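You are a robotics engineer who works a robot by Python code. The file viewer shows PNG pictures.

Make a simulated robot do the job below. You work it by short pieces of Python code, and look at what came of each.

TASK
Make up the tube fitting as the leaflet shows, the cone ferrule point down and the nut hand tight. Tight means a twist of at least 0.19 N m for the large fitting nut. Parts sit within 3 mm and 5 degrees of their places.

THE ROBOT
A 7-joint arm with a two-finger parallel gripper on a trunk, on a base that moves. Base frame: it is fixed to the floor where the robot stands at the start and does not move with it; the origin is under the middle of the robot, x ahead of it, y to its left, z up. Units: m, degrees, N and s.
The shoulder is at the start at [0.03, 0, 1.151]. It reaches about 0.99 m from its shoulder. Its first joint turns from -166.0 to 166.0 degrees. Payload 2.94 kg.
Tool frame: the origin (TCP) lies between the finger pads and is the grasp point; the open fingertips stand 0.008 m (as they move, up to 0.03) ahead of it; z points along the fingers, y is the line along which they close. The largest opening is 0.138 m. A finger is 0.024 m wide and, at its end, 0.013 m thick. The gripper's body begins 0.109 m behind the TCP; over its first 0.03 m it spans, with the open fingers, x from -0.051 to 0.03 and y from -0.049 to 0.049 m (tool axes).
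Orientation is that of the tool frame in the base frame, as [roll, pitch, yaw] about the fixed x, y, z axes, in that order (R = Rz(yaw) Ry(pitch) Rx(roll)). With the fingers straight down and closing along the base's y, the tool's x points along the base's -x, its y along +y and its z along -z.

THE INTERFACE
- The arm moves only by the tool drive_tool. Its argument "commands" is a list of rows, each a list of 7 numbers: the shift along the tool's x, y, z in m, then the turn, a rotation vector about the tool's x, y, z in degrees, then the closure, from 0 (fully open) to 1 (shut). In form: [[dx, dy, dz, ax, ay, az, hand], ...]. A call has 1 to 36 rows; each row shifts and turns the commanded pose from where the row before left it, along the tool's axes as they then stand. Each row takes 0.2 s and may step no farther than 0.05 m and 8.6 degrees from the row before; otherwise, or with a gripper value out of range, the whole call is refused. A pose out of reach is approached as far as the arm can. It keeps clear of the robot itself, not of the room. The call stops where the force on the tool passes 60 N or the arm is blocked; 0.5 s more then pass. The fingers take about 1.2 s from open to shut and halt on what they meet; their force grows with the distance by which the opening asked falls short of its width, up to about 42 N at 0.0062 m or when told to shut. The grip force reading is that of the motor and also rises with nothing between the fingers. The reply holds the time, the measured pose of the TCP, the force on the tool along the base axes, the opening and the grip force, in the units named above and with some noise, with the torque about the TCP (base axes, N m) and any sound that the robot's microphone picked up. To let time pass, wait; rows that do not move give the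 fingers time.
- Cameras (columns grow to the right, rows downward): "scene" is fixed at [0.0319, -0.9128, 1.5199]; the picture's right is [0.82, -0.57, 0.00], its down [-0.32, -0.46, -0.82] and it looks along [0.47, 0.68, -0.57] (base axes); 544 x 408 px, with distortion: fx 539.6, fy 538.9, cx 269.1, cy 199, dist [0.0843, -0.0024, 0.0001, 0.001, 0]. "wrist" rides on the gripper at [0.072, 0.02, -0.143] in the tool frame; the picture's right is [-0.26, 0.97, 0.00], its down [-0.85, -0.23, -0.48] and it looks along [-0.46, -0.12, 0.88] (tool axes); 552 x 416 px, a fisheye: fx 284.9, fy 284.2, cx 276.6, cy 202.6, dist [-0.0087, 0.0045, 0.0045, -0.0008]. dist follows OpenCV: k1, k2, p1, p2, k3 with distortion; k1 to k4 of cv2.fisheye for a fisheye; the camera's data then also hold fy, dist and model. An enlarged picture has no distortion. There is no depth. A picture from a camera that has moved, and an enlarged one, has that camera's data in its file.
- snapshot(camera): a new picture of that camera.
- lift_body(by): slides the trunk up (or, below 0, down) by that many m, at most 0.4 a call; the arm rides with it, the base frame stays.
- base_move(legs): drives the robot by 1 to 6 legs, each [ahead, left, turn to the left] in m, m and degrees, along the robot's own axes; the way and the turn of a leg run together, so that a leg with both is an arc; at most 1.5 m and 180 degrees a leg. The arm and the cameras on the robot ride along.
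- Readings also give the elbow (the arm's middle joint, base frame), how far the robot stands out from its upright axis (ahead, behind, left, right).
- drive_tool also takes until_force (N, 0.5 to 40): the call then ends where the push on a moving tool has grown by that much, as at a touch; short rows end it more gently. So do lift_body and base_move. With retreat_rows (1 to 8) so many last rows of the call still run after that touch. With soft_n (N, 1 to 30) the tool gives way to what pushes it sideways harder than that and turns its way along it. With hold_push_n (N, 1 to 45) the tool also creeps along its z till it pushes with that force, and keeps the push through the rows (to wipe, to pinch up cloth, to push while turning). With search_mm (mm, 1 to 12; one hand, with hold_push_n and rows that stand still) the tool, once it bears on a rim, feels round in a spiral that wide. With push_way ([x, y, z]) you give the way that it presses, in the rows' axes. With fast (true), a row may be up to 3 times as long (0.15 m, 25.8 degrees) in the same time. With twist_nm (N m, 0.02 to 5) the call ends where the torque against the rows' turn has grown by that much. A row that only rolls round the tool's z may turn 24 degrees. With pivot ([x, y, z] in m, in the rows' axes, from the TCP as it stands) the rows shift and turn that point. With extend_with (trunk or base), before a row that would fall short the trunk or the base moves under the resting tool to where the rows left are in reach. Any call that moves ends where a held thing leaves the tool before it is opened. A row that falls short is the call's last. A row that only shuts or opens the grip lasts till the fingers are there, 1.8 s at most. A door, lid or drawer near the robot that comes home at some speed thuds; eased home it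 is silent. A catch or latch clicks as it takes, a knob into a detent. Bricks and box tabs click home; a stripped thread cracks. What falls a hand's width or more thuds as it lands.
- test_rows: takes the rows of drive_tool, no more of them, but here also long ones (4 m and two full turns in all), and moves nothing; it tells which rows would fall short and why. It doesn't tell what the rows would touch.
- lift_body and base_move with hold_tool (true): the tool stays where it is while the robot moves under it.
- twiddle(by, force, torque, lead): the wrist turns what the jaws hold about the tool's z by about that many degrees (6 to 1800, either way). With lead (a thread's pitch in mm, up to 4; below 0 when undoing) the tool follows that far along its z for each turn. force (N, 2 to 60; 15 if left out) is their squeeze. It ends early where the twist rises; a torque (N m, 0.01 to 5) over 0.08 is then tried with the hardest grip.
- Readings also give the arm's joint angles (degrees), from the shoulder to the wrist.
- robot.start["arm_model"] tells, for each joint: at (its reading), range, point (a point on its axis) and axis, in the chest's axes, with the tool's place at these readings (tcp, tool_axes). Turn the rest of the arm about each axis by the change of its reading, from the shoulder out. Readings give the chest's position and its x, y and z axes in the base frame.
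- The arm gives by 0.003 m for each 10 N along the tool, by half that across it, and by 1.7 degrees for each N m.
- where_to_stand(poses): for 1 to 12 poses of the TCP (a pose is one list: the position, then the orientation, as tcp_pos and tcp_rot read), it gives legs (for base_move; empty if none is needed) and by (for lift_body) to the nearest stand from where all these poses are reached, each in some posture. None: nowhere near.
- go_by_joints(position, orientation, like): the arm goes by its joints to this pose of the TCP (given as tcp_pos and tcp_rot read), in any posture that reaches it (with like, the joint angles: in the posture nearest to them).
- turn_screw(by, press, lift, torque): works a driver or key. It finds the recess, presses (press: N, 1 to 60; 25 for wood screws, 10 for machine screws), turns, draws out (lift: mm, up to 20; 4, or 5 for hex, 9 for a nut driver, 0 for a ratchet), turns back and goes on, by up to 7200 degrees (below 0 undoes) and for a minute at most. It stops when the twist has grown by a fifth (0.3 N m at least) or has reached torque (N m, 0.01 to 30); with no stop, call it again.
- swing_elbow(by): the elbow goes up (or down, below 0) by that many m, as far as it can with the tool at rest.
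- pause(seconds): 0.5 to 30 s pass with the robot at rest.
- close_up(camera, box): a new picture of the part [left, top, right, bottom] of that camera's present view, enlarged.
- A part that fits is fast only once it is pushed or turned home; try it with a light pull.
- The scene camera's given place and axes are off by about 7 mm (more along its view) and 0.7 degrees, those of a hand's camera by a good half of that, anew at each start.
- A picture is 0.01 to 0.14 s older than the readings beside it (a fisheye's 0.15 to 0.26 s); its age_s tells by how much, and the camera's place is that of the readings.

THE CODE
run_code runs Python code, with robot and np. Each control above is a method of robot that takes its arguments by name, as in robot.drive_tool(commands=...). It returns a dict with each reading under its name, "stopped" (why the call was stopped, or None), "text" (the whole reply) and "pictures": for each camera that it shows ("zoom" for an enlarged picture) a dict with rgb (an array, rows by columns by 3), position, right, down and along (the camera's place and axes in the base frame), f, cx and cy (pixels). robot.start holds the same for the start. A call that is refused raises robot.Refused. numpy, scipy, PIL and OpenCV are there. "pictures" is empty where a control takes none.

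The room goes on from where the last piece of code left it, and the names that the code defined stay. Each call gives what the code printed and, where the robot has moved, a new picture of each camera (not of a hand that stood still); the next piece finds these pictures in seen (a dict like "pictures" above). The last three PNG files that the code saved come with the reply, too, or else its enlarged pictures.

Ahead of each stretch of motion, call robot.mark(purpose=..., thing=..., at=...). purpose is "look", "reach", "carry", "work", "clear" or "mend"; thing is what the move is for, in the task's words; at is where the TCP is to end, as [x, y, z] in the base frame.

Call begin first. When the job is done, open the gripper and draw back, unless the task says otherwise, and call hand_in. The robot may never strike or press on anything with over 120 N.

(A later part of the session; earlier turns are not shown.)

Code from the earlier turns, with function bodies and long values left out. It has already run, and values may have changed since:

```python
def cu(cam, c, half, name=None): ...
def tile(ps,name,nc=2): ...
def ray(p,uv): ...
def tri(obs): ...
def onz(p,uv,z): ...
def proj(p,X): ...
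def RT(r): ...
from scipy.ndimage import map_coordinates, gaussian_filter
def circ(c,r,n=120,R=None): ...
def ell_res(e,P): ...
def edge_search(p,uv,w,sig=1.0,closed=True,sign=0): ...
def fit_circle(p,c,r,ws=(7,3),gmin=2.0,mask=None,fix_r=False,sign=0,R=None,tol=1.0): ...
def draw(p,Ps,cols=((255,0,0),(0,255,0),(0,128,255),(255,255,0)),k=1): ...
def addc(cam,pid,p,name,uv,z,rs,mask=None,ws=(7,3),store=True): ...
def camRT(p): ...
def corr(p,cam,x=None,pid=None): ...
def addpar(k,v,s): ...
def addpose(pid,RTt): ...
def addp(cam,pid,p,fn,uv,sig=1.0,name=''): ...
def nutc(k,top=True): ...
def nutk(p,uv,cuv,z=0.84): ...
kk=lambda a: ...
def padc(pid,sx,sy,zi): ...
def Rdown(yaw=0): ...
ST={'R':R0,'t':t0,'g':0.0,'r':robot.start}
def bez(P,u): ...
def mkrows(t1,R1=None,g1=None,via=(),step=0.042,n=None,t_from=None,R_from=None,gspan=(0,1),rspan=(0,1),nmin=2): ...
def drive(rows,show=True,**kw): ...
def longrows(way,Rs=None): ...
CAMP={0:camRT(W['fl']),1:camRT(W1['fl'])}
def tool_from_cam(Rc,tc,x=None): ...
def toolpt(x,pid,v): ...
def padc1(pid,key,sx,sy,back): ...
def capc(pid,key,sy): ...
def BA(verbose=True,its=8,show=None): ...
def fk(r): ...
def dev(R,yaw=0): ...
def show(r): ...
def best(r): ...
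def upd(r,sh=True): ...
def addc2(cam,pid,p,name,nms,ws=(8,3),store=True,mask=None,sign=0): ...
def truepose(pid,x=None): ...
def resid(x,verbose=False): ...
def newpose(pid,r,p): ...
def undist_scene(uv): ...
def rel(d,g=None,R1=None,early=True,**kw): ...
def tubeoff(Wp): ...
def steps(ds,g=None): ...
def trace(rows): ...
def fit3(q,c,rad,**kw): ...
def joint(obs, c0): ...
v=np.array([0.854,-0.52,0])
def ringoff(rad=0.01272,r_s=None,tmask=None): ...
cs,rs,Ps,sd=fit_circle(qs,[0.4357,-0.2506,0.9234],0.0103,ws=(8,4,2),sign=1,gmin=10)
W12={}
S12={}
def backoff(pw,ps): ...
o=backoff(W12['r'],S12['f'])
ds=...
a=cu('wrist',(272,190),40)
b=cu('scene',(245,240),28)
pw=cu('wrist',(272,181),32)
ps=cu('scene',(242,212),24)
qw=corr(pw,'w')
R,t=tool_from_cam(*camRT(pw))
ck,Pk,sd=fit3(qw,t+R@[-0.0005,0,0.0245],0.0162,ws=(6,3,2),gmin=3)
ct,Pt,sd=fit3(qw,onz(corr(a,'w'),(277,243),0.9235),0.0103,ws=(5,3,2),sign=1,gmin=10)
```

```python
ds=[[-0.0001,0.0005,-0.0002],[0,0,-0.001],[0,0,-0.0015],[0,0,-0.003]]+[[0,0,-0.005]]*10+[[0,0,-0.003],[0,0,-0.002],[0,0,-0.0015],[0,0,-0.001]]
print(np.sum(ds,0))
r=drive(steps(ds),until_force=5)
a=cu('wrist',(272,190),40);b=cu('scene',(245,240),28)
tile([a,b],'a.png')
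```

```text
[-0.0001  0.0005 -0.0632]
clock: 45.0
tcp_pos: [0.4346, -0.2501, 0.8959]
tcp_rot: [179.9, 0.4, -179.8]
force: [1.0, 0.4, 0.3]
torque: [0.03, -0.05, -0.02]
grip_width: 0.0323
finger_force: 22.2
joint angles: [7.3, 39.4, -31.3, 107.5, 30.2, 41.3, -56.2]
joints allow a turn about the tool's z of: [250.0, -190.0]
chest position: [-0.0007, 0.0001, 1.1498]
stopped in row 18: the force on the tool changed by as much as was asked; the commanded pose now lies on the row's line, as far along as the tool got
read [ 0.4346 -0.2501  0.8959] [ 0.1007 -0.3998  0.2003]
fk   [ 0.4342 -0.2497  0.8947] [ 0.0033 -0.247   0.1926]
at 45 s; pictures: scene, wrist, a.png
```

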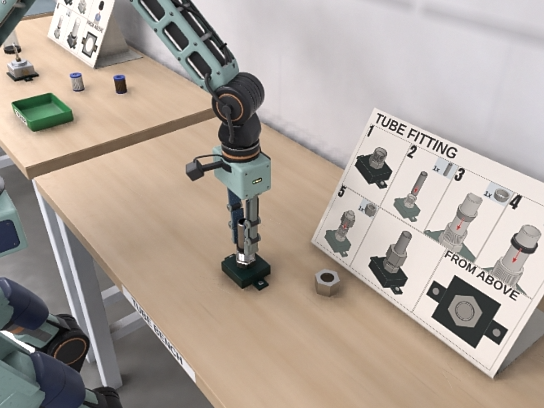

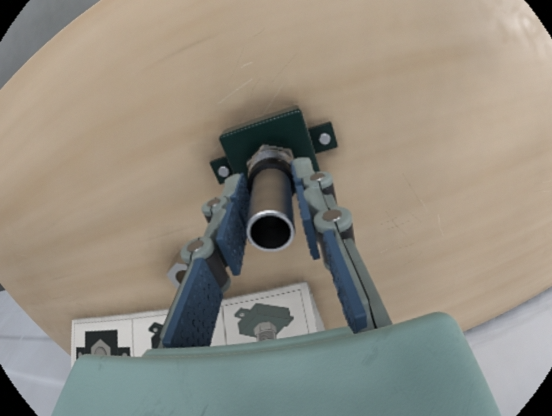

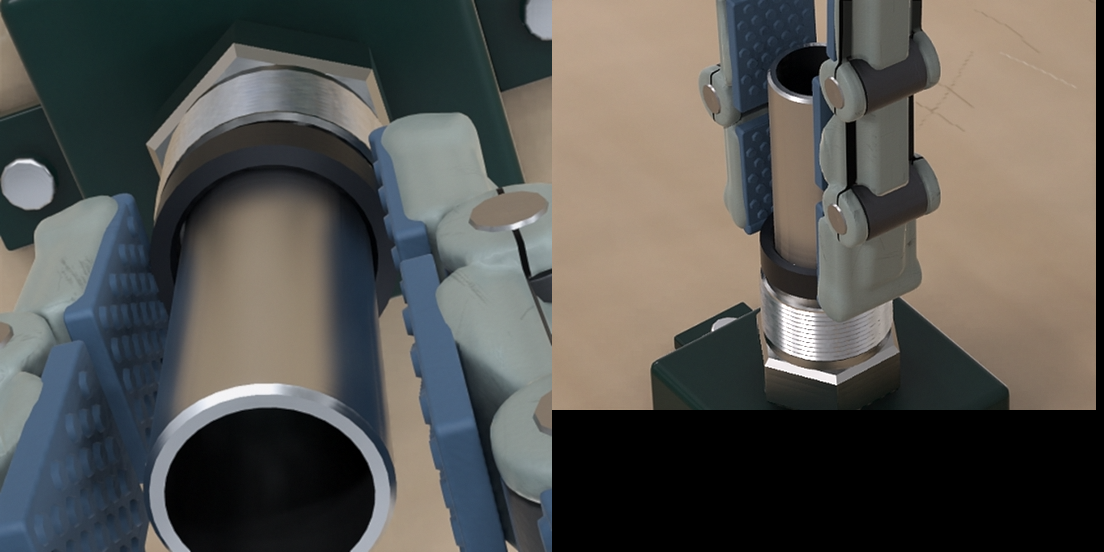

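```python
robot.mark(purpose='clear',thing='back ferrule',at=[0.4346,-0.250,0.896])
r=drive([[0,0,0,0,0,0,0.56]],show=False);print(r['grip_width'])
tgt=[0.5364,-0.3733,0.872];t=ST['t']
robot.mark(purpose='reach',thing='nut',at=[0.5364,-0.3733,0.835])
rows=mkrows(tgt,Rdown(3.25),via=[t+[0,0,0.10],t+[0,0,0.13],t+[0.02,-0.02,0.11],[0.5364,-0.3733,1.01],[0.5364,-0.3733,0.94]],step=0.032,rspan=(0.3,0.9))
tr=robot.test_rows(commands=rows)['text'];print(trace(rows),tr)
assert tr.startswith('every')
r=drive(rows)
W13={};S13={}
W13['nut']=cu('wrist',(272,168),36)
S13['f']=cu('scene',(327,270),34)
S13['tube']=cu('scene',(244,240),28)
newpose(13,r,W13['nut'])
tile([W13['nut'],S13['f'],S13['tube']],'a.png')
```

```text
0.06
[[ 0.4345 -0.2508  0.8981]
 [ 0.4345 -0.2508  0.9106]
 [ 0.4346 -0.251   0.9361]
 [ 0.4362 -0.2528  0.9673]
 [ 0.4447 -0.2624  0.9951]
 [ 0.4639 -0.285   1.0029]
 [ 0.4835 -0.3086  0.9976]
 [ 0.5019 -0.3308  0.9856]
 [ 0.5178 -0.3503  0.9671]
 [ 0.5294 -0.3646  0.9419]
 [ 0.535  -0.3716  0.9121]
 [ 0.5363 -0.3732  0.8867]
 [ 0.5364 -0.3733  0.8741]
 [ 0.5364 -0.3733  0.872 ]] every row is in reach
clock: 48.9
tcp_pos: [0.5356, -0.3729, 0.8707]
tcp_rot: [-179.8, -0.2, -177.0]
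force: [0.7, -0.7, -0.9]
torque: [-0.01, -0.01, -0.05]
grip_width: 0.06
finger_force: 0.1
joint angles: [21.1, 60.9, -28.8, 67.2, 29.2, 58.8, -55.3]
joints allow a turn about the tool's z of: [240.0, -160.0]
chest position: [-0.0007, 0.0001, 1.1495]
read [ 0.5356 -0.3729  0.8707] [-0.2052  0.1947  3.0003]
fk   [ 0.5353 -0.3736  0.8708] [-0.1641  0.1666  3.0729]
at 49 s; pictures: scene, wrist, a.png
```

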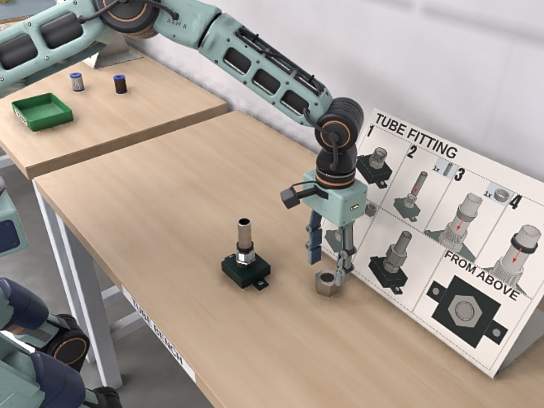

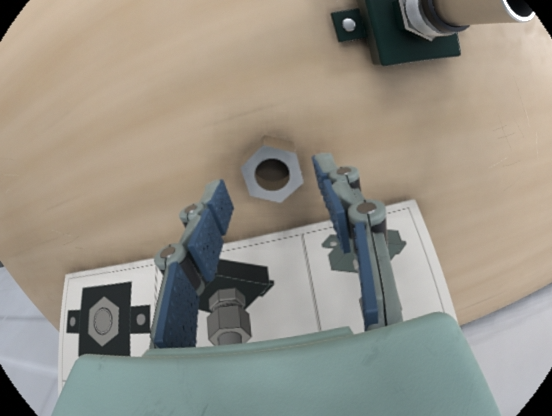

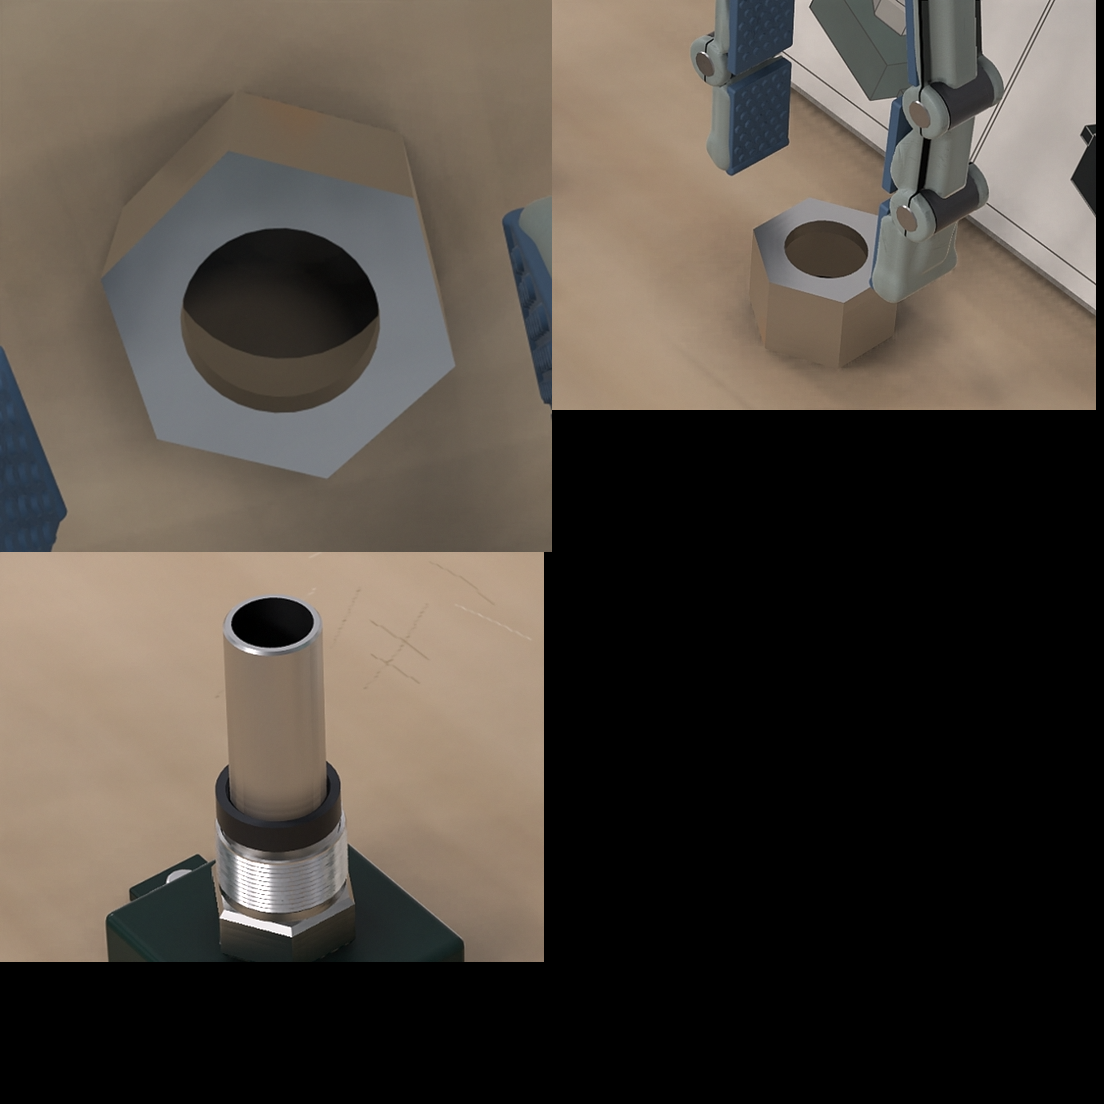

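```python
qw=corr(W13['nut'],'w');R,t=tool_from_cam(*CAMP[13])
cn,Pn,sd=fit3(qw,onz(qw,(280,320),0.826),0.01288,ws=(8,4,2),gmin=3,sign=1);print('nut',cn,len(Pn),sd,cn-t)
cor=[(229,152),(413,198),(455,366),(327,479),(157,439),(101,280)]
D=np.array([onz(qw,u,cn[2])-cn for u in cor]);print(np.degrees(np.arctan2(D[:,1],D[:,0]))%60,np.linalg.norm(D,axis=1))
for h in (0.004,0.005,0.006):
    c2,_,P2,sd=fit_circle(qw,cn-[0,0,h],0.01288,ws=(5,3),fix_r=True,gmin=0.5,mask=lambda P:P[:,1]>375);print(h,c2-cn,len(P2),sd)
c3,r3,P3,sd=fit_circle(qw,cn-[0,0,0.0265],0.017,ws=(8,4,3),gmin=2,sign=1,mask=lambda P:P[:,1]>325);print(c3-cn,r3,len(P3),sd)
for u,ut in [((237,92),cor[0]),((402,132),cor[1])]:
    o,d=ray(qw,u);T=onz(qw,ut,cn[2]);s=((T-o)[:2]@d[:2])/(d[:2]@d[:2]);print('height',cn[2]-(o+s*d)[2])
qs=corr(S13['tube'],'s')
cs,rs,Ps,sd=fit_circle(qs,[0.4357,-0.2506,0.9234],0.0103,ws=(8,4,2),sign=1,gmin=10);print('s tube',cs,rs,len(Ps),sd)
pz=cu('scene',(246,254),14);qz=corr(pz,'s')
wz=cu('wrist',(425,24),24)
cb=np.array([0.4359,-0.2493,0.8575])
u=(qz['position']-cb)*[1,1,0];u/=np.linalg.norm(u)
zs=np.arange(0.835,0.875,0.00005);P=proj(qz,np.array([[*(cb+u*0.0166)[:2],z] for z in zs]))
g=qz['rgb'].astype(float).mean(-1);prof=np.mean([map_coordinates(g,[P[:,1],P[:,0]+k],order=1) for k in range(-6,7)],0)
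from scipy.signal import find_peaks
print(zs[find_peaks(-prof,prominence=6)[0]])
tile([draw(qw,[Pn,P2,P3]),draw(qz,[proj(qz,circ([*cb[:2],z],0.0162)) for z in (0.870,0.862)]),wz],'a.png')
```

```text
nut [ 0.5361 -0.3736  0.827 ] 119 0.1967444863832475 [ 0.0006  0.0003 -0.0445]
[2.9718 3.0387 2.9961 3.1568 3.2727 3.4167] [0.0234 0.0237 0.0238 0.0238 0.0237 0.0236]
0.004 [-0.0005  0.0001 -0.004 ] 27 0.20661015258628726
0.005 [-0.    -0.    -0.005] 27 0.18796716065893618
0.006 [ 0.0004 -0.0001 -0.006 ] 27 0.1910069760078106
[-0.0006  0.0002 -0.0265] 0.017299988368565857 31 0.2337196162976627
height 0.028412856862288338
height 0.029079091462407503
s tube [ 0.4358 -0.2499  0.9234] 0.010282680779931502 120 0.15237955713884985
[0.8383 0.8411 0.8425 0.844  0.847  0.8487 0.8516 0.8531 0.8546 0.856
 0.8577 0.8594 0.8624 0.8725]
at 49 s; pictures: a.png
```

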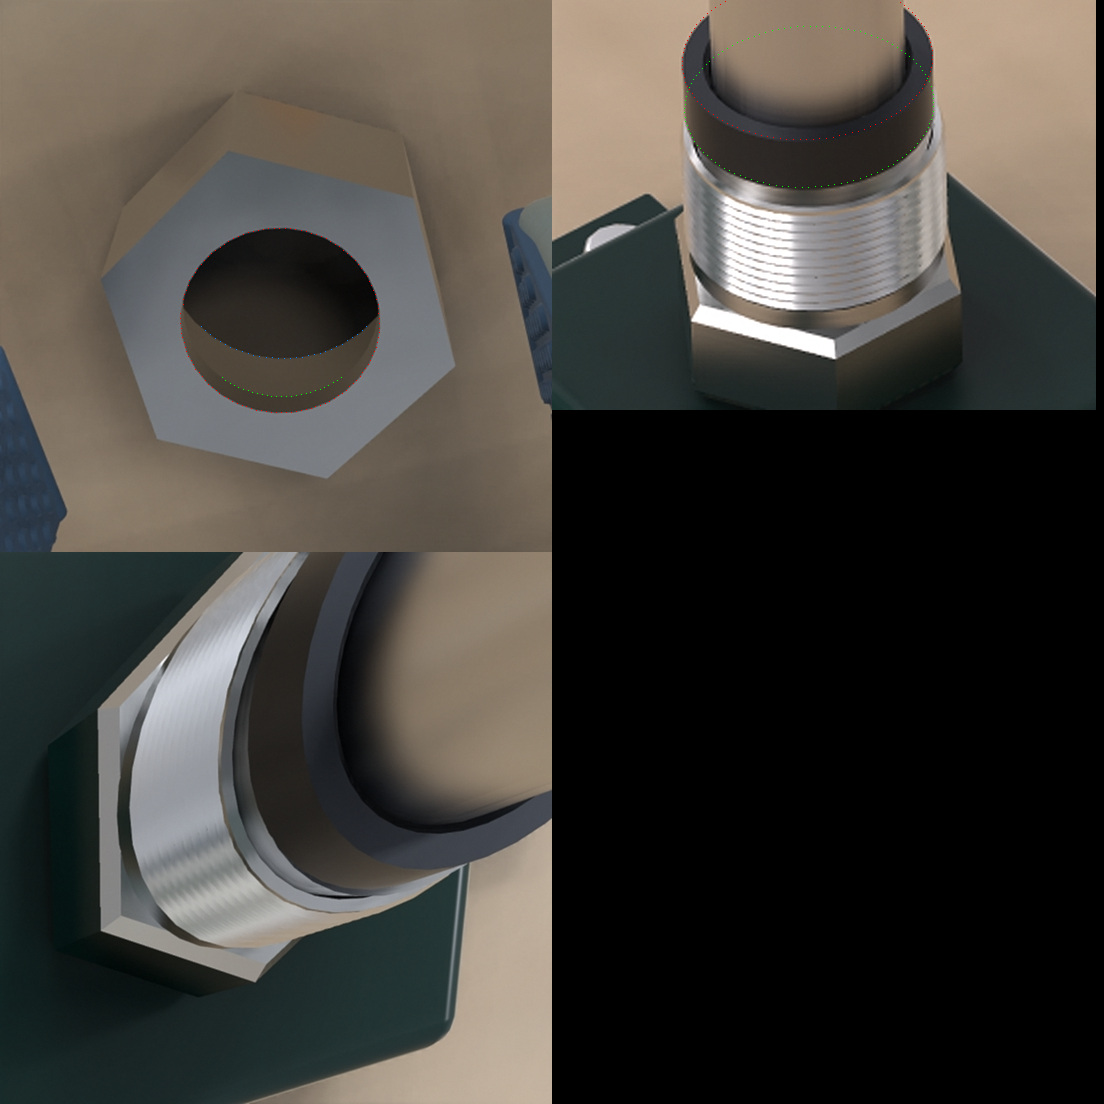

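```python
r=drive(rel([0.0006,0.0003,-0.0365],g=0.63,R1=Rdown(3.15),n=5))
def nutfit(z=0.008):
    pw=cu('wrist',(272,190),40);qw=corr(pw,'w');R,t=tool_from_cam(*camRT(pw))
    cn,Pn,sd=fit3(qw,t+R@[0,0,z],0.01288,ws=(16,8,4,2),gmin=3,sign=1);print('nut',cn,len(Pn),sd,'tool',R.T@(cn-t))
    return qw,cn,Pn
qw,cn,Pn=nutfit()
tile([draw(qw,[Pn]),cu('scene',(327,276),26)],'a.png')
```

```text
clock: 50.2
tcp_pos: [0.538, -0.3739, 0.8344]
tcp_rot: [-179.9, -0.3, -177.0]
force: [0.2, -0.2, 0.3]
torque: [0.0, 0.0, 0.02]
grip_width: 0.0518
finger_force: 0.0
joint angles: [21.8, 64.5, -27.4, 66.3, 29.7, 56.0, -55.3]
joints allow a turn about the tool's z of: [240.0, -150.0]
chest position: [-0.0007, -0.0, 1.1495]
read [ 0.538  -0.3739  0.8344] [-0.1078  0.2973  3.0003]
fk   [ 0.5363 -0.3729  0.8333] [-0.1057  0.3426  3.1366]
nut [ 0.5375 -0.3732  0.8245] 120 0.19582197819203873 tool [ 0.0003 -0.0008  0.01  ]
at 50 s; pictures: scene, wrist, a.png
```

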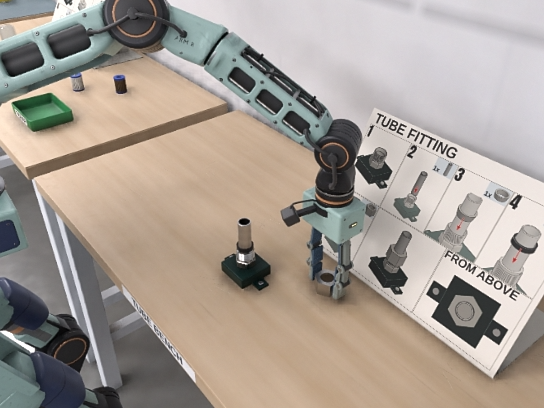

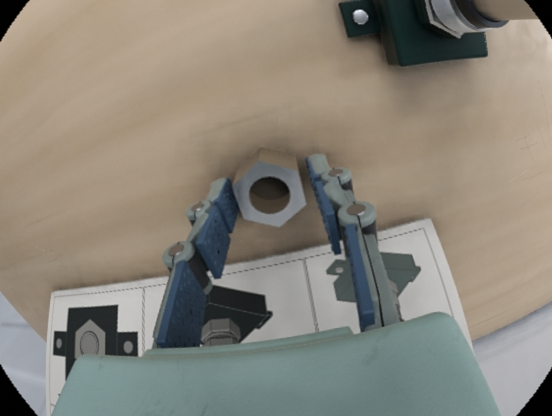

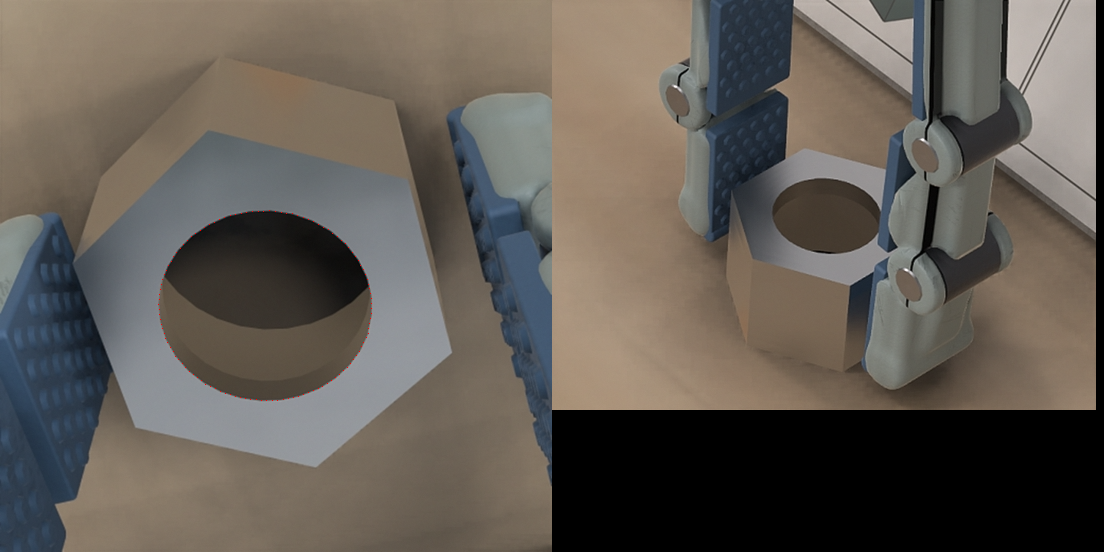

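```python
r=drive([[0.0002,-0.0006,0,0,0,0,0.68],[0,0,0,0,0,0,0.735],[0,0,0,0,0,0,0.735]],show=False)
print(r['grip_width'],r['finger_force'],r['force'])
qw,cn,Pn=nutfit(0.01)
assert 0.038<r['grip_width']<0.043 and r['finger_force']>12
tgt=[0.4357,-0.2499,0.969];t=ST['t']
robot.mark(purpose='carry',thing='nut',at=[0.4357,-0.2499,0.895])
rows=mkrows(tgt,Rdown(93),via=[t+[0,0,0.10],t+[0,0,0.18],[0.4357,-0.2499,1.025],[0.4357,-0.2499,1.0]],step=0.03,rspan=(0.06,0.92))
tr=robot.test_rows(commands=rows)['text'];print(trace(rows),tr)
assert tr.startswith('every')
r=drive(rows)
qw,cn,Pn=nutfit(0.01)
S14=cu('scene',(242,208),28)
tile([draw(qw,[Pn]),S14],'a.png')
```

```text
0.041 24.4 [0.4, -0.9, -0.1]
nut [ 0.5372 -0.375   0.8272] 120 0.19298989600967395 tool [-0.     -0.0002  0.0085]
[[ 0.5374 -0.3745  0.8368]
 [ 0.5374 -0.3745  0.8418]
 [ 0.5373 -0.3745  0.8532]
 [ 0.537  -0.3741  0.8706]
 [ 0.536  -0.3728  0.8912]
 [ 0.5337 -0.3701  0.9116]
 [ 0.5299 -0.3654  0.9313]
 [ 0.524  -0.3582  0.9499]
 [ 0.5161 -0.3485  0.9663]
 [ 0.5063 -0.3365  0.9801]
 [ 0.4952 -0.3228  0.9908]
 [ 0.483  -0.3079  0.9985]
 [ 0.4702 -0.2922  1.0029]
 [ 0.4572 -0.2762  1.0035]
 [ 0.4446 -0.2608  0.9984]
 [ 0.4371 -0.2516  0.9861]
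 [ 0.4358 -0.25    0.975 ]
 [ 0.4357 -0.2499  0.97  ]
 [ 0.4357 -0.2499  0.969 ]] every row is in reach
clock: 55.7
tcp_pos: [0.4348, -0.2494, 0.9698]
tcp_rot: [-179.9, 0.2, -86.9]
force: [-0.1, 0.4, -1.2]
torque: [0.02, 0.03, -0.02]
grip_width: 0.041
finger_force: 24.5
joint angles: [20.8, 27.9, -13.7, 105.6, 9.0, 47.5, -132.3]
joints allow a turn about the tool's z of: [350.0, -100.0]
chest position: [-0.0005, -0.0, 1.1493]
read [ 0.4348 -0.2494  0.9698] [ 0.0855 -0.2352 93.0997]
fk   [ 0.4343 -0.2489  0.9683] [ 0.0397 -0.2845 93.2378]
nut [ 0.4341 -0.2486  0.9594] 75 0.2270015211318338 tool [ 0.0002 -0.0001  0.0082]
at 56 s; pictures: scene, wrist, a.png
```

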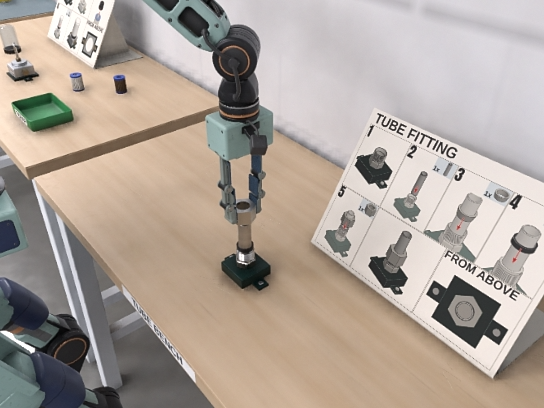

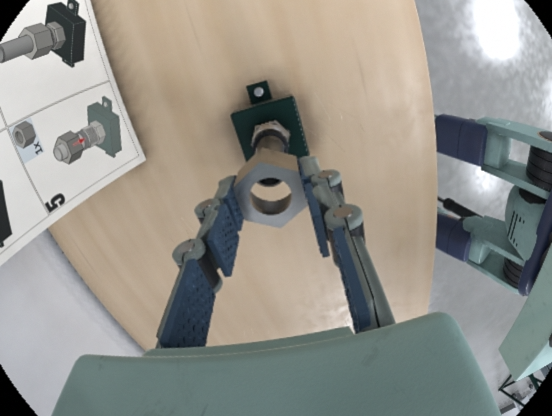

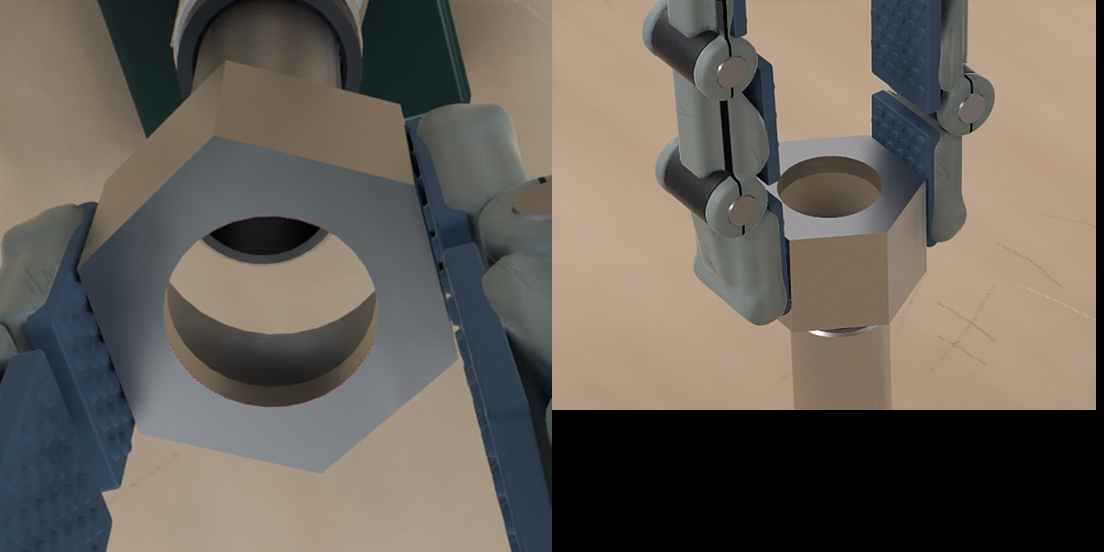

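```python
def nutoff():
    pw=cu('wrist',(272,190),40);qw=corr(pw,'w');R,t=tool_from_cam(*camRT(pw))
    cn,Pn,sd=fit3(qw,t+R@[0,-0.0002,0.0085],0.01288,ws=(5,3,2),gmin=3);print('nut',cn,len(Pn),sd,'tool',R.T@(cn-t))
    u=proj(corr(robot.start['pictures']['scene'],'s'),cn)
    ps=cu('scene',(u[0],u[1]+6),24);qs=corr(ps,'s')
    c2,P2,sd=fit3(qs,cn,0.01288,ws=(12,6,3,2),gmin=3);print('s nut',c2,len(P2),sd,'lateral',(cs-c2)@v)
    return qw,cn,Pn,qs,c2,P2
qw,cn,Pn,qs,c2,P2=nutoff()
ct,_,Pt,sd=fit_circle(qw,onz(qw,(266,186),0.9227),0.0103,ws=(5,3,2),sign=1,gmin=10,fix_r=True,mask=lambda P:(P[:,1]>232));print('tube',ct,len(Pt),sd,ct-cn,(ct-cn)@v)
tile([draw(qw,[Pn,Pt]),draw(qs,[P2])],'b.png')
```

```text
nut [ 0.4341 -0.2487  0.9594] 115 0.2087406447229433 tool [ 0.0002 -0.0001  0.0082]
s nut [ 0.4328 -0.2526  0.9624] 113 0.3922518630077712 lateral 0.0011200364679401955
tube [ 0.4359 -0.2501  0.9227] 32 0.12265331119356979 [ 0.0017 -0.0014 -0.0367] 0.0022005244113751836
at 56 s; pictures: b.png
```

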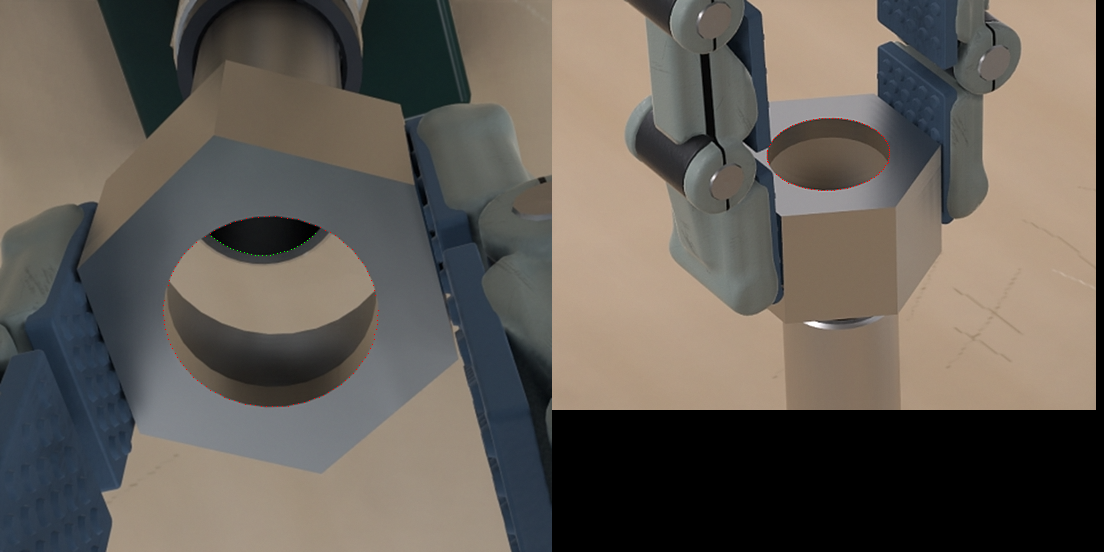

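```python
r=drive(rel([0.0010,-0.0004,-0.028],R1=Rdown(93),n=6),until_force=4)
qw,cn,Pn,qs,c2,P2=nutoff()
tile([draw(qw,[Pn]),draw(qs,[P2])],'b.png')
```

```text
clock: 57.6
tcp_pos: [0.4348, -0.2503, 0.9415]
tcp_rot: [-179.8, 0.2, -86.9]
force: [-0.1, -0.6, -1.2]
torque: [0.01, 0.02, 0.04]
grip_width: 0.041
finger_force: 24.8
joint angles: [21.7, 30.7, -12.8, 106.6, 9.8, 43.7, -133.0]
joints allow a turn about the tool's z of: [350.0, -100.0]
chest position: [-0.0006, 0.0001, 1.1493]
read [ 0.4348 -0.2503  0.9415] [ 0.0086 -0.3164 93.0994]
fk   [ 0.4335 -0.2499  0.9401] [ 0.0168 -0.2912 93.1336]
nut [ 0.4341 -0.2501  0.9325] 107 0.22449464665816582 tool [ 0.0002 -0.0001  0.0083]
s nut [ 0.4333 -0.2518  0.933 ] 116 0.32690707995603463 lateral 0.0011323046112030777
at 58 s; pictures: scene, wrist, b.png
```

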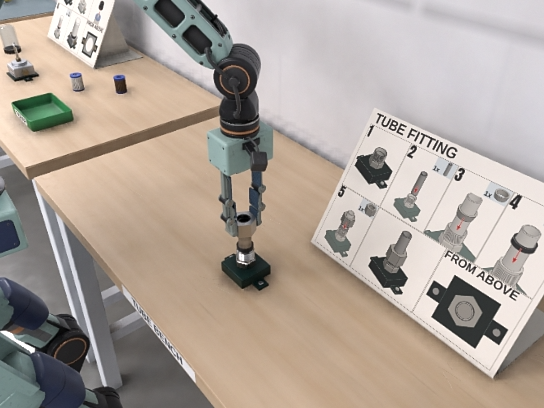

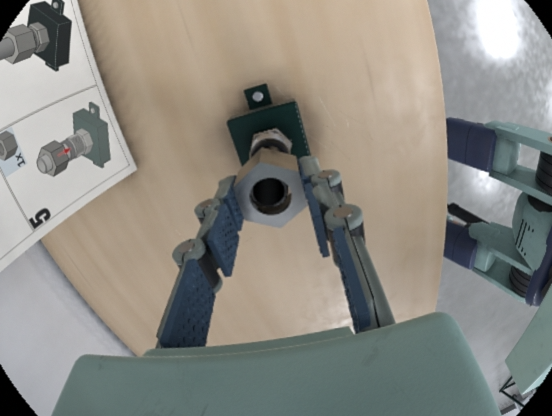

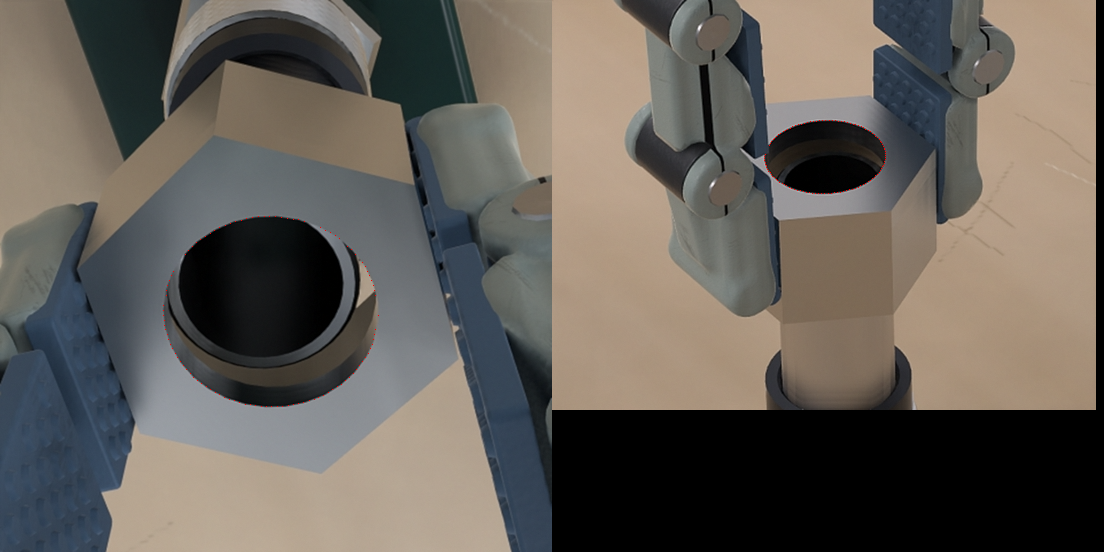

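```python
ct,Pt,sd=fit3(qw,onz(qw,(260,283),0.9235),0.0103,ws=(5,3,2),sign=1,gmin=8,mask=lambda P:(P[:,1]>250)|((P[:,0]>310)&(P[:,1]>230)));print('tube',ct,len(Pt),sd,ct-cn,(ct-cn)@v)
print(dev(tool_from_cam(*camRT(seen['wrist']))[0],93),dev(ST['R'],93))
```

```text
tube [ 0.4356 -0.2502  0.9241] 85 0.11252648028104362 [ 0.0014 -0.0001 -0.0085] 0.0012407887115054293
[ 0.1808 -0.0536  0.2848] [ 0.1968 -0.137   0.1728]
at 58 s; pictures: none, as the robot has not moved
```

```python
ds=[[0.001,0,-0.0007],[0.0003,0,-0.0012],[0,0,-0.0015],[0,0,-0.002],[0,0,-0.003]]+[[0,0.00005,-0.005]]*7+[[0,0,-0.0025]]*5
print(np.sum(ds,0))
r=drive(steps(ds),until_force=4.5)
a=cu('wrist',(272,195),48);b=cu('scene',(245,240),28)
tile([a,b],'a.png')
```

```text
[ 0.0013  0.0004 -0.0559]
clock: 61.2
tcp_pos: [0.4355, -0.2502, 0.8909]
tcp_rot: [-179.8, 0.2, -86.9]
force: [-0.4, 0.8, -0.7]
torque: [-0.01, 0.01, -0.01]
grip_width: 0.041
finger_force: 24.0
joint angles: [21.8, 36.6, -12.6, 107.1, 12.7, 37.6, -135.3]
joints allow a turn about the tool's z of: [350.0, -100.0]
chest position: [-0.0007, 0.0001, 1.1502]
stopped in row 16: the force on the tool changed by as much as was asked; the commanded pose now lies on the row's line, as far along as the tool got
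read [ 0.4355 -0.2502  0.8909] [ 0.0086 -0.3164 93.0994]
fk   [ 0.4353 -0.2501  0.8905] [ 0.0063 -0.2665 93.2094]
at 61 s; pictures: scene, wrist, a.png
```

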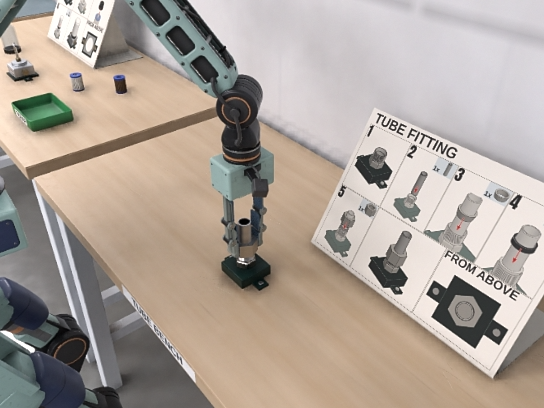

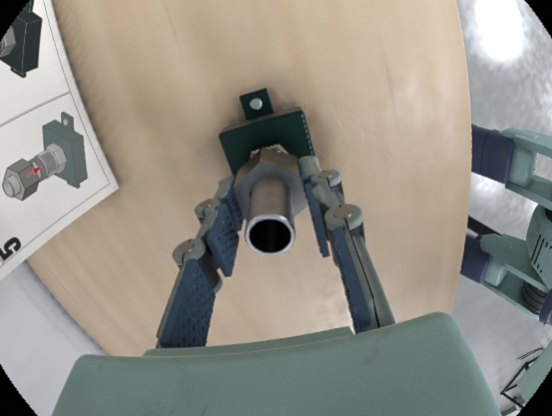

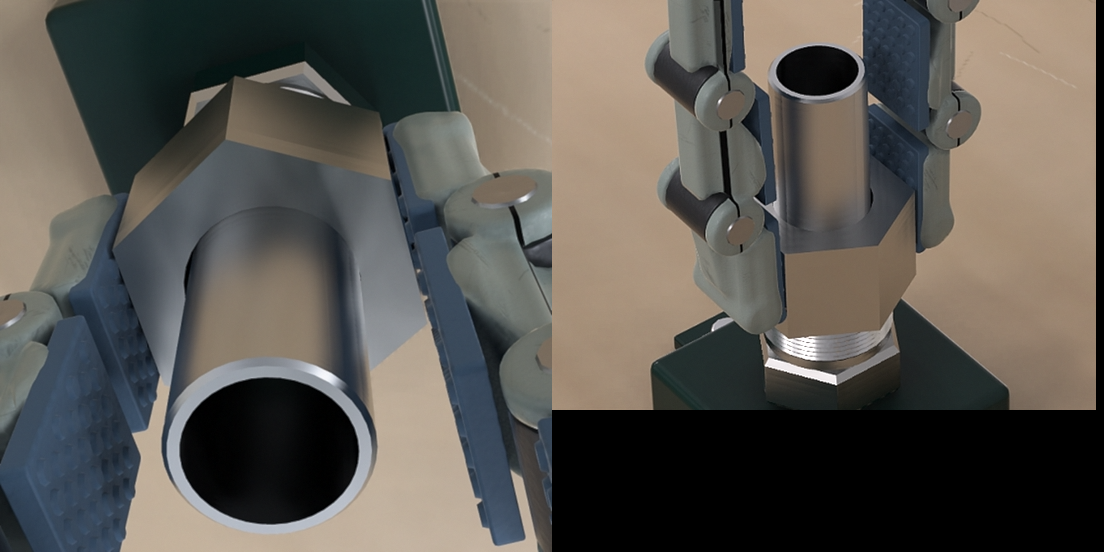

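```python
def hexpts(c,ang,Rr=0.0237):
    a=np.radians(ang+60*np.arange(6));return np.asarray(c)+np.stack([Rr*np.cos(a),Rr*np.sin(a),0*a],1)
def nutview(z,ang,name='a.png',extra=()):
    ps=cu('scene',(245,243),24);qs=corr(ps,'s')
    c=np.array([0.4359,-0.2494,z]);H=hexpts(c,ang)
    E=np.concatenate([np.linspace(H[i],H[(i+1)%6],12) for i in range(6)])
    tile([draw(qs,[proj(qs,E),proj(qs,E-[0,0,0.028]),proj(qs,circ([0.4358,-0.2499,0.9234],0.0103,40))],k=2),*extra],name)
    return qs
q0=nutview(0.8825,3.1,'b.png')
robot.mark(purpose='work',thing='nut',at=[0.4357,-0.2499,0.884])
def roll(angs,g): return [[0,0,0,0,0,float(a),g] for a in angs]
G=0.735
rows=roll([8,18]+[23]*11+[15,6],G)
tl=ST['R'].T@np.array([0,0.15,0]);rows[0][3]=float(tl[0]);rows[0][4]=float(tl[1])
print(sum(w[5] for w in rows),robot.test_rows(commands=rows)['text'])
r=drive(rows,hold_push_n=4,twist_nm=0.25)
def yaw(r): return (r['tcp_rot'][2]+360)%360-180
q1=nutview(ST['t'][2]-0.0083,yaw(r),extra=[cu('wrist',(272,195),48)])
```

```text
300.0 every row is in reach
clock: 65.0
tcp_pos: [0.4363, -0.2495, 0.8895]
tcp_rot: [180.0, 0.0, -27.0]
force: [0.0, 0.9, 1.7]
torque: [0.03, 0.01, 0.03]
grip_width: 0.041
finger_force: 24.6
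joint angles: [-14.7, 59.8, -65.6, 106.9, 64.3, 60.9, 128.2]
joints allow a turn about the tool's z of: [50.0, -360.0]
chest position: [-0.0009, 0.0002, 1.1502]
read [ 0.4363 -0.2495  0.8895] [  0.   0. 153.]
fk   [ 0.4357 -0.2495  0.8893] [  0.1348  -0.0853 153.0936]
at 65 s; pictures: scene, wrist
```

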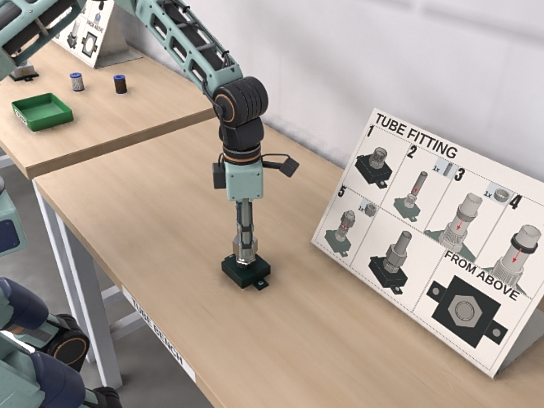

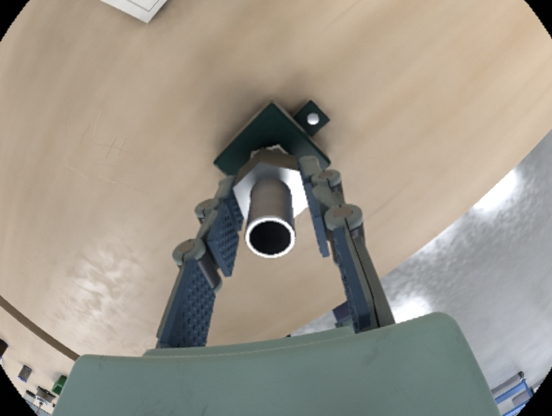

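View /workdir/runs/start0/a.png

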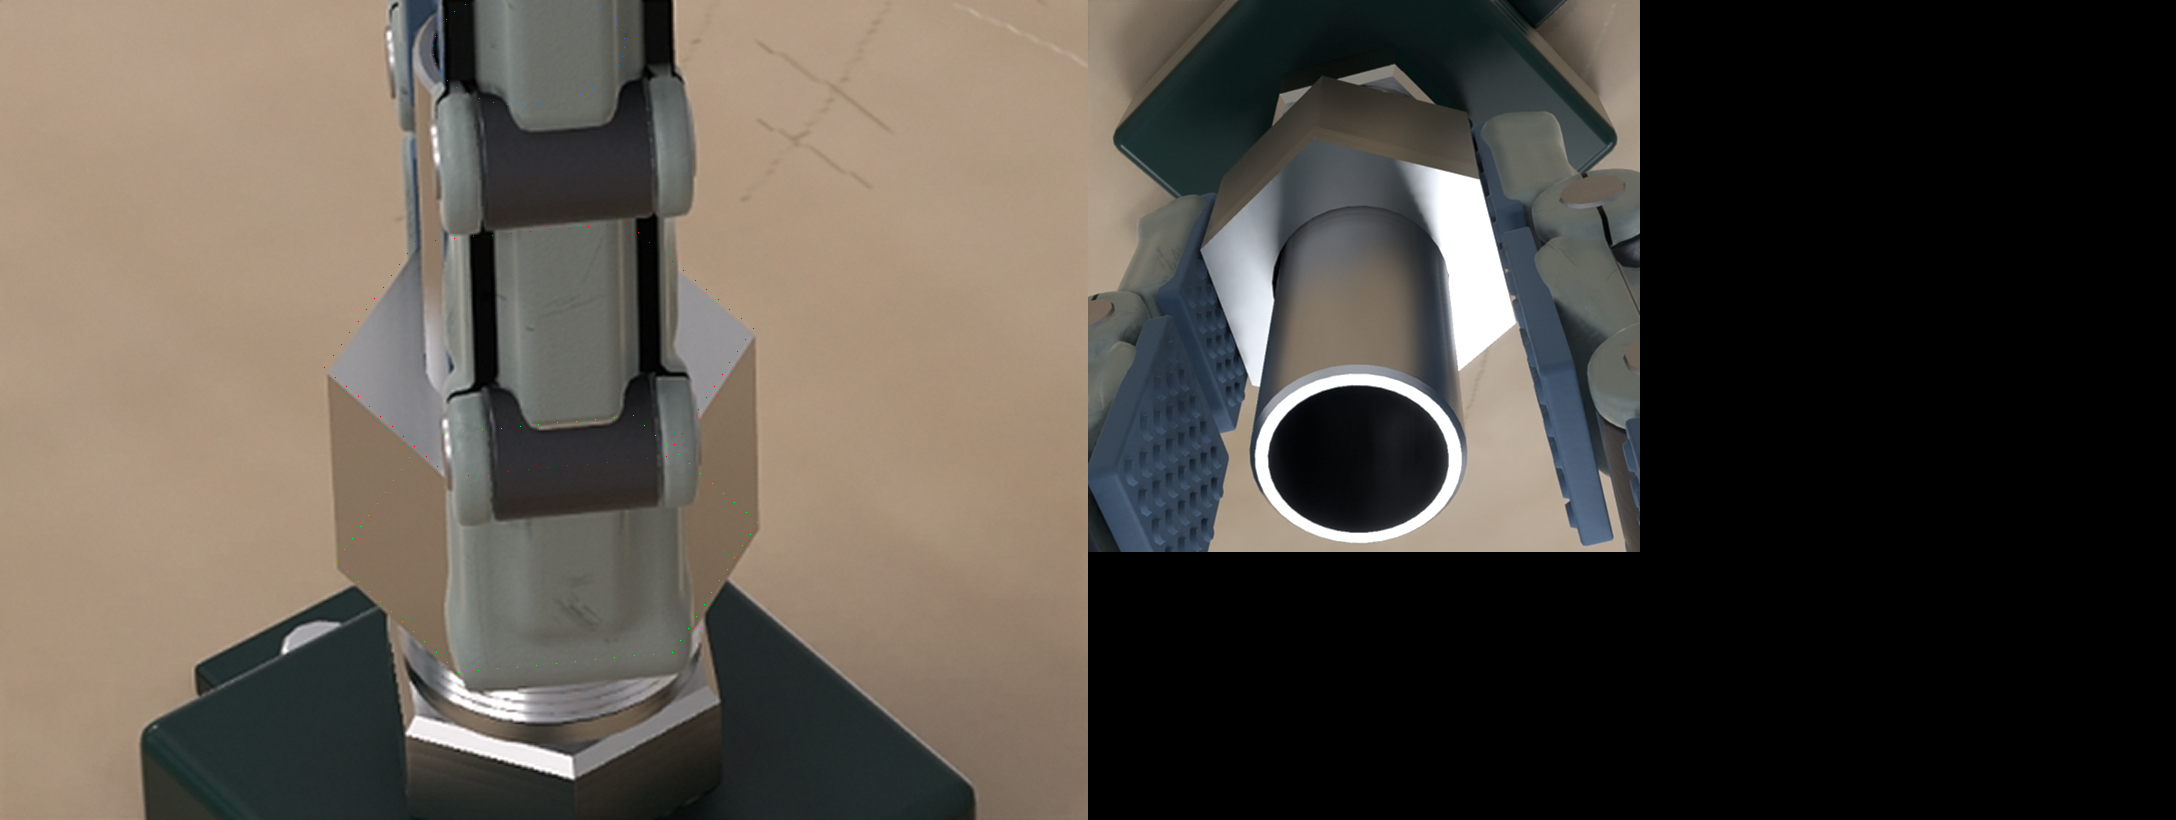

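View /workdir/runs/start0/b.png

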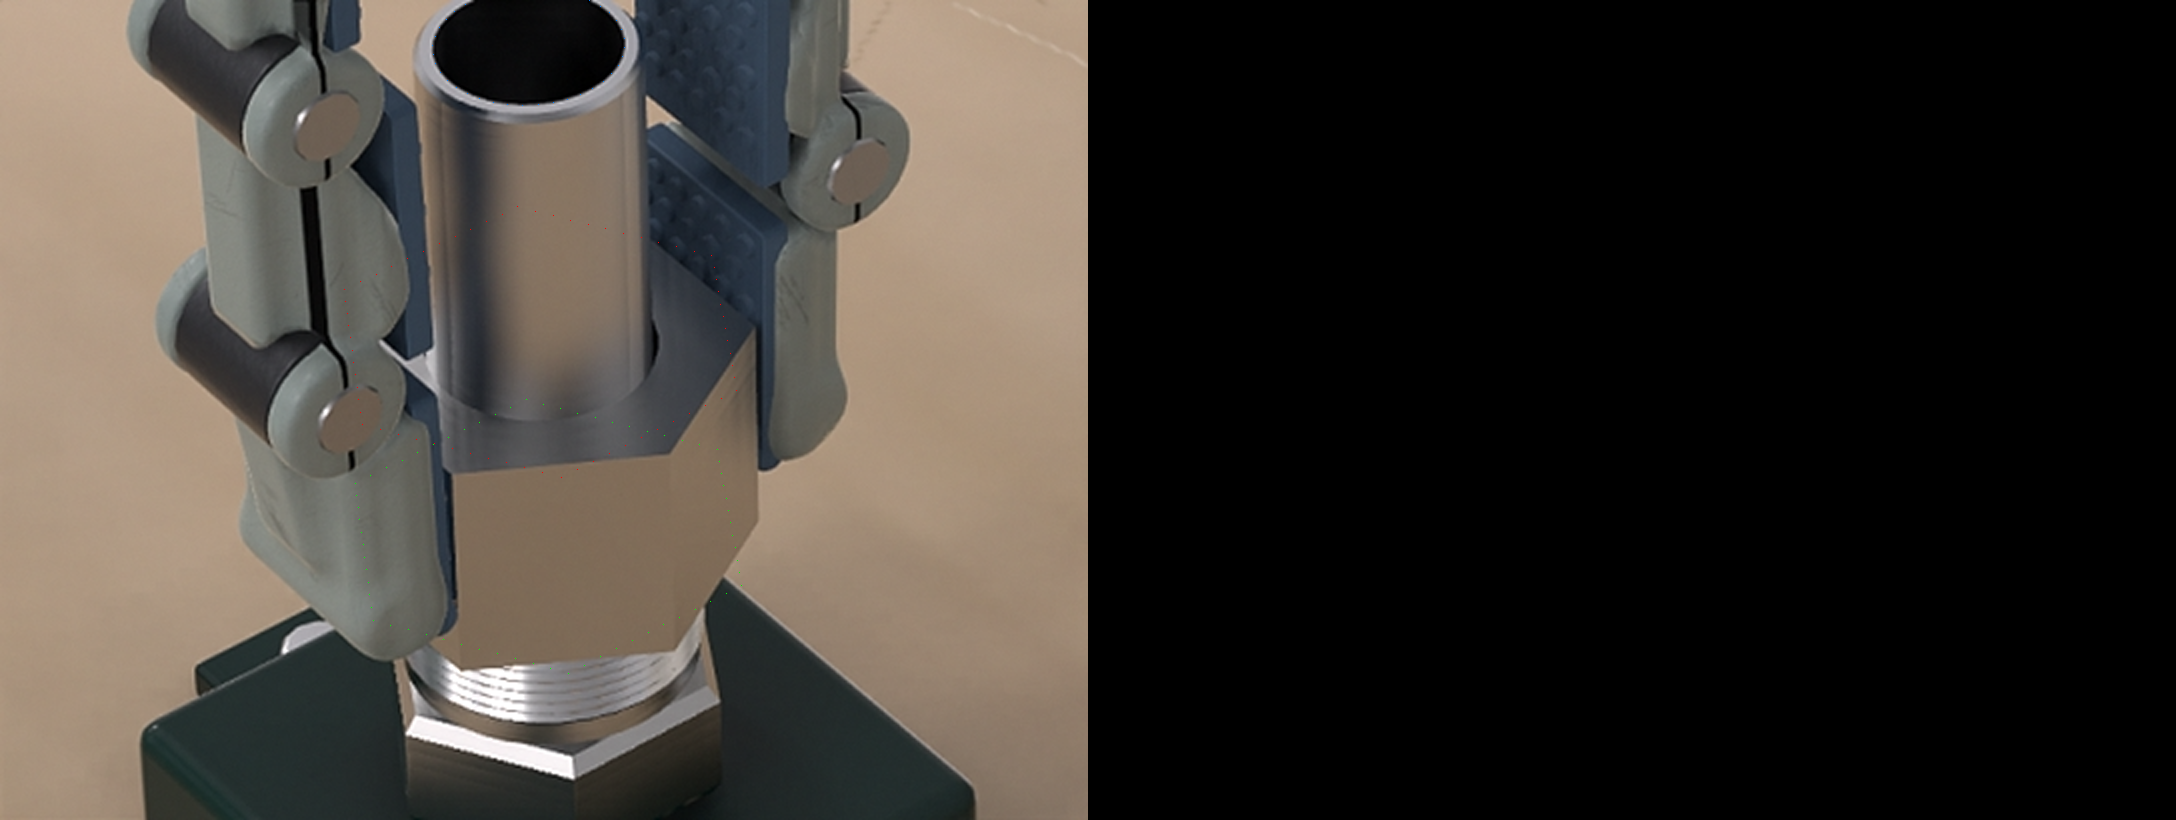

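```python
def nutz(qs,z,ang):
    # fit height and angle of the nut's hexagon from its top and bottom edges in the scene picture
    im=gaussian_filter(qs['rgb'].astype(float),(1,1,0));gy,gx=np.gradient(im,axis=(0,1))
    def score(z,a,dl=0):
        c=np.array([0.4359,-0.2494,z])+dl*v;H=hexpts(c,a);s=0
        for i in range(6):
            for dz in (0,0.028):
                n=(H[i]+H[(i+1)%6])/2-c
                if dz and n@(qs['position']-c)<0: continue
                P=proj(qs,np.linspace(H[i],H[(i+1)%6],24)-[0,0,dz]);t=P[-1]-P[0];n=np.array([t[1],-t[0]])/np.linalg.norm(t)
                g=np.stack([map_coordinates(gx[...,k]*n[0]+gy[...,k]*n[1],[P[:,1],P[:,0]],order=1) for k in (0,2)],1) if 0 else np.stack([map_coordinates(gx[...,k],[P[:,1],P[:,0]],order=1)*n[0]+map_coordinates(gy[...,k],[P[:,1],P[:,0]],order=1)*n[1] for k in (0,2)],1)
                s+=np.sqrt(np.minimum(np.linalg.norm(g,axis=1),20)).sum()
        return s
    b=max((score(zz,ang,dl),zz,dl) for zz in np.arange(z-0.002,z+0.002,0.0001) for dl in (-0.0002,0,0.0002))
    a=max((score(b[1],aa,b[2]),aa) for aa in np.arange(ang-5,ang+5,0.25))
    return round(b[1],4),round(a[1]%60,2),b[2]
print(nutz(q0,0.8817,93.1),nutz(q1,0.8803,153))
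def back(total=300):
    k=int(round((total-47)/23));mid=(total-47)/k
    rows=[[0,0,0,0,0,0,0.59],[0,0,-0.0005,0,0,-8,0.59]]+roll([-18]+[-mid]*k+[-15],0.59)+roll([-6],0.62)+[[0,0,0,0,0,0,0.67],[0,0,0,0,0,0,G]]
    r=drive(rows,show=False);print('regrip',r['stopped'],r['grip_width'],r['finger_force'],r['force'],r['torque'],r['tcp_pos'],r['tcp_rot'],r['elbow']);return r
r=back()
q2=nutview(0.8803,yaw(r),'b.png');print(nutz(q2,0.8803,yaw(r)))
assert r['stopped'] is None and 0.039<r['grip_width']<0.0425
r=drive(roll([8,18]+[23]*11+[15,6],G),hold_push_n=3,twist_nm=0.2)
q3=nutview(0.879,yaw(r));print(nutz(q3,0.879,yaw(r)),r['elbow'])
tile([q2,q3],'c.png')
```

```text
(np.float64(0.8816), np.float64(33.1), 0.0002) (np.float64(0.8803), np.float64(33.5), 0.0002)
regrip None 0.041 24.3 [0.2, 0.4, 0.2] [0.0, -0.02, 0.0] [0.4364, -0.2498, 0.8892] [179.8, -0.2, -86.8] [0.2362, -0.1196, 1.4213]
(np.float64(0.8803), np.float64(33.45), 0.0002)
clock: 73.7
tcp_pos: [0.4366, -0.2504, 0.8879]
tcp_rot: [-180.0, 0.0, -27.2]
force: [1.3, -1.8, 1.8]
torque: [0.03, 0.03, 0.02]
grip_width: 0.041
finger_force: 24.4
joint angles: [-12.7, 56.5, -61.6, 107.1, 60.8, 57.2, 130.2]
joints allow a turn about the tool's z of: [50.0, -360.0]
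chest position: [-0.0007, 0.0001, 1.1501]
read [ 0.4366 -0.2504  0.8879] [ -0.   -0.  152.8]
fk   [ 0.4355 -0.25    0.8878] [ -0.0615  -0.0057 152.8578]
(np.float64(0.8791), np.float64(33.05), 0.0002) [0.3367, 0.04, 1.334]
at 74 s; pictures: scene, wrist, c.png
```

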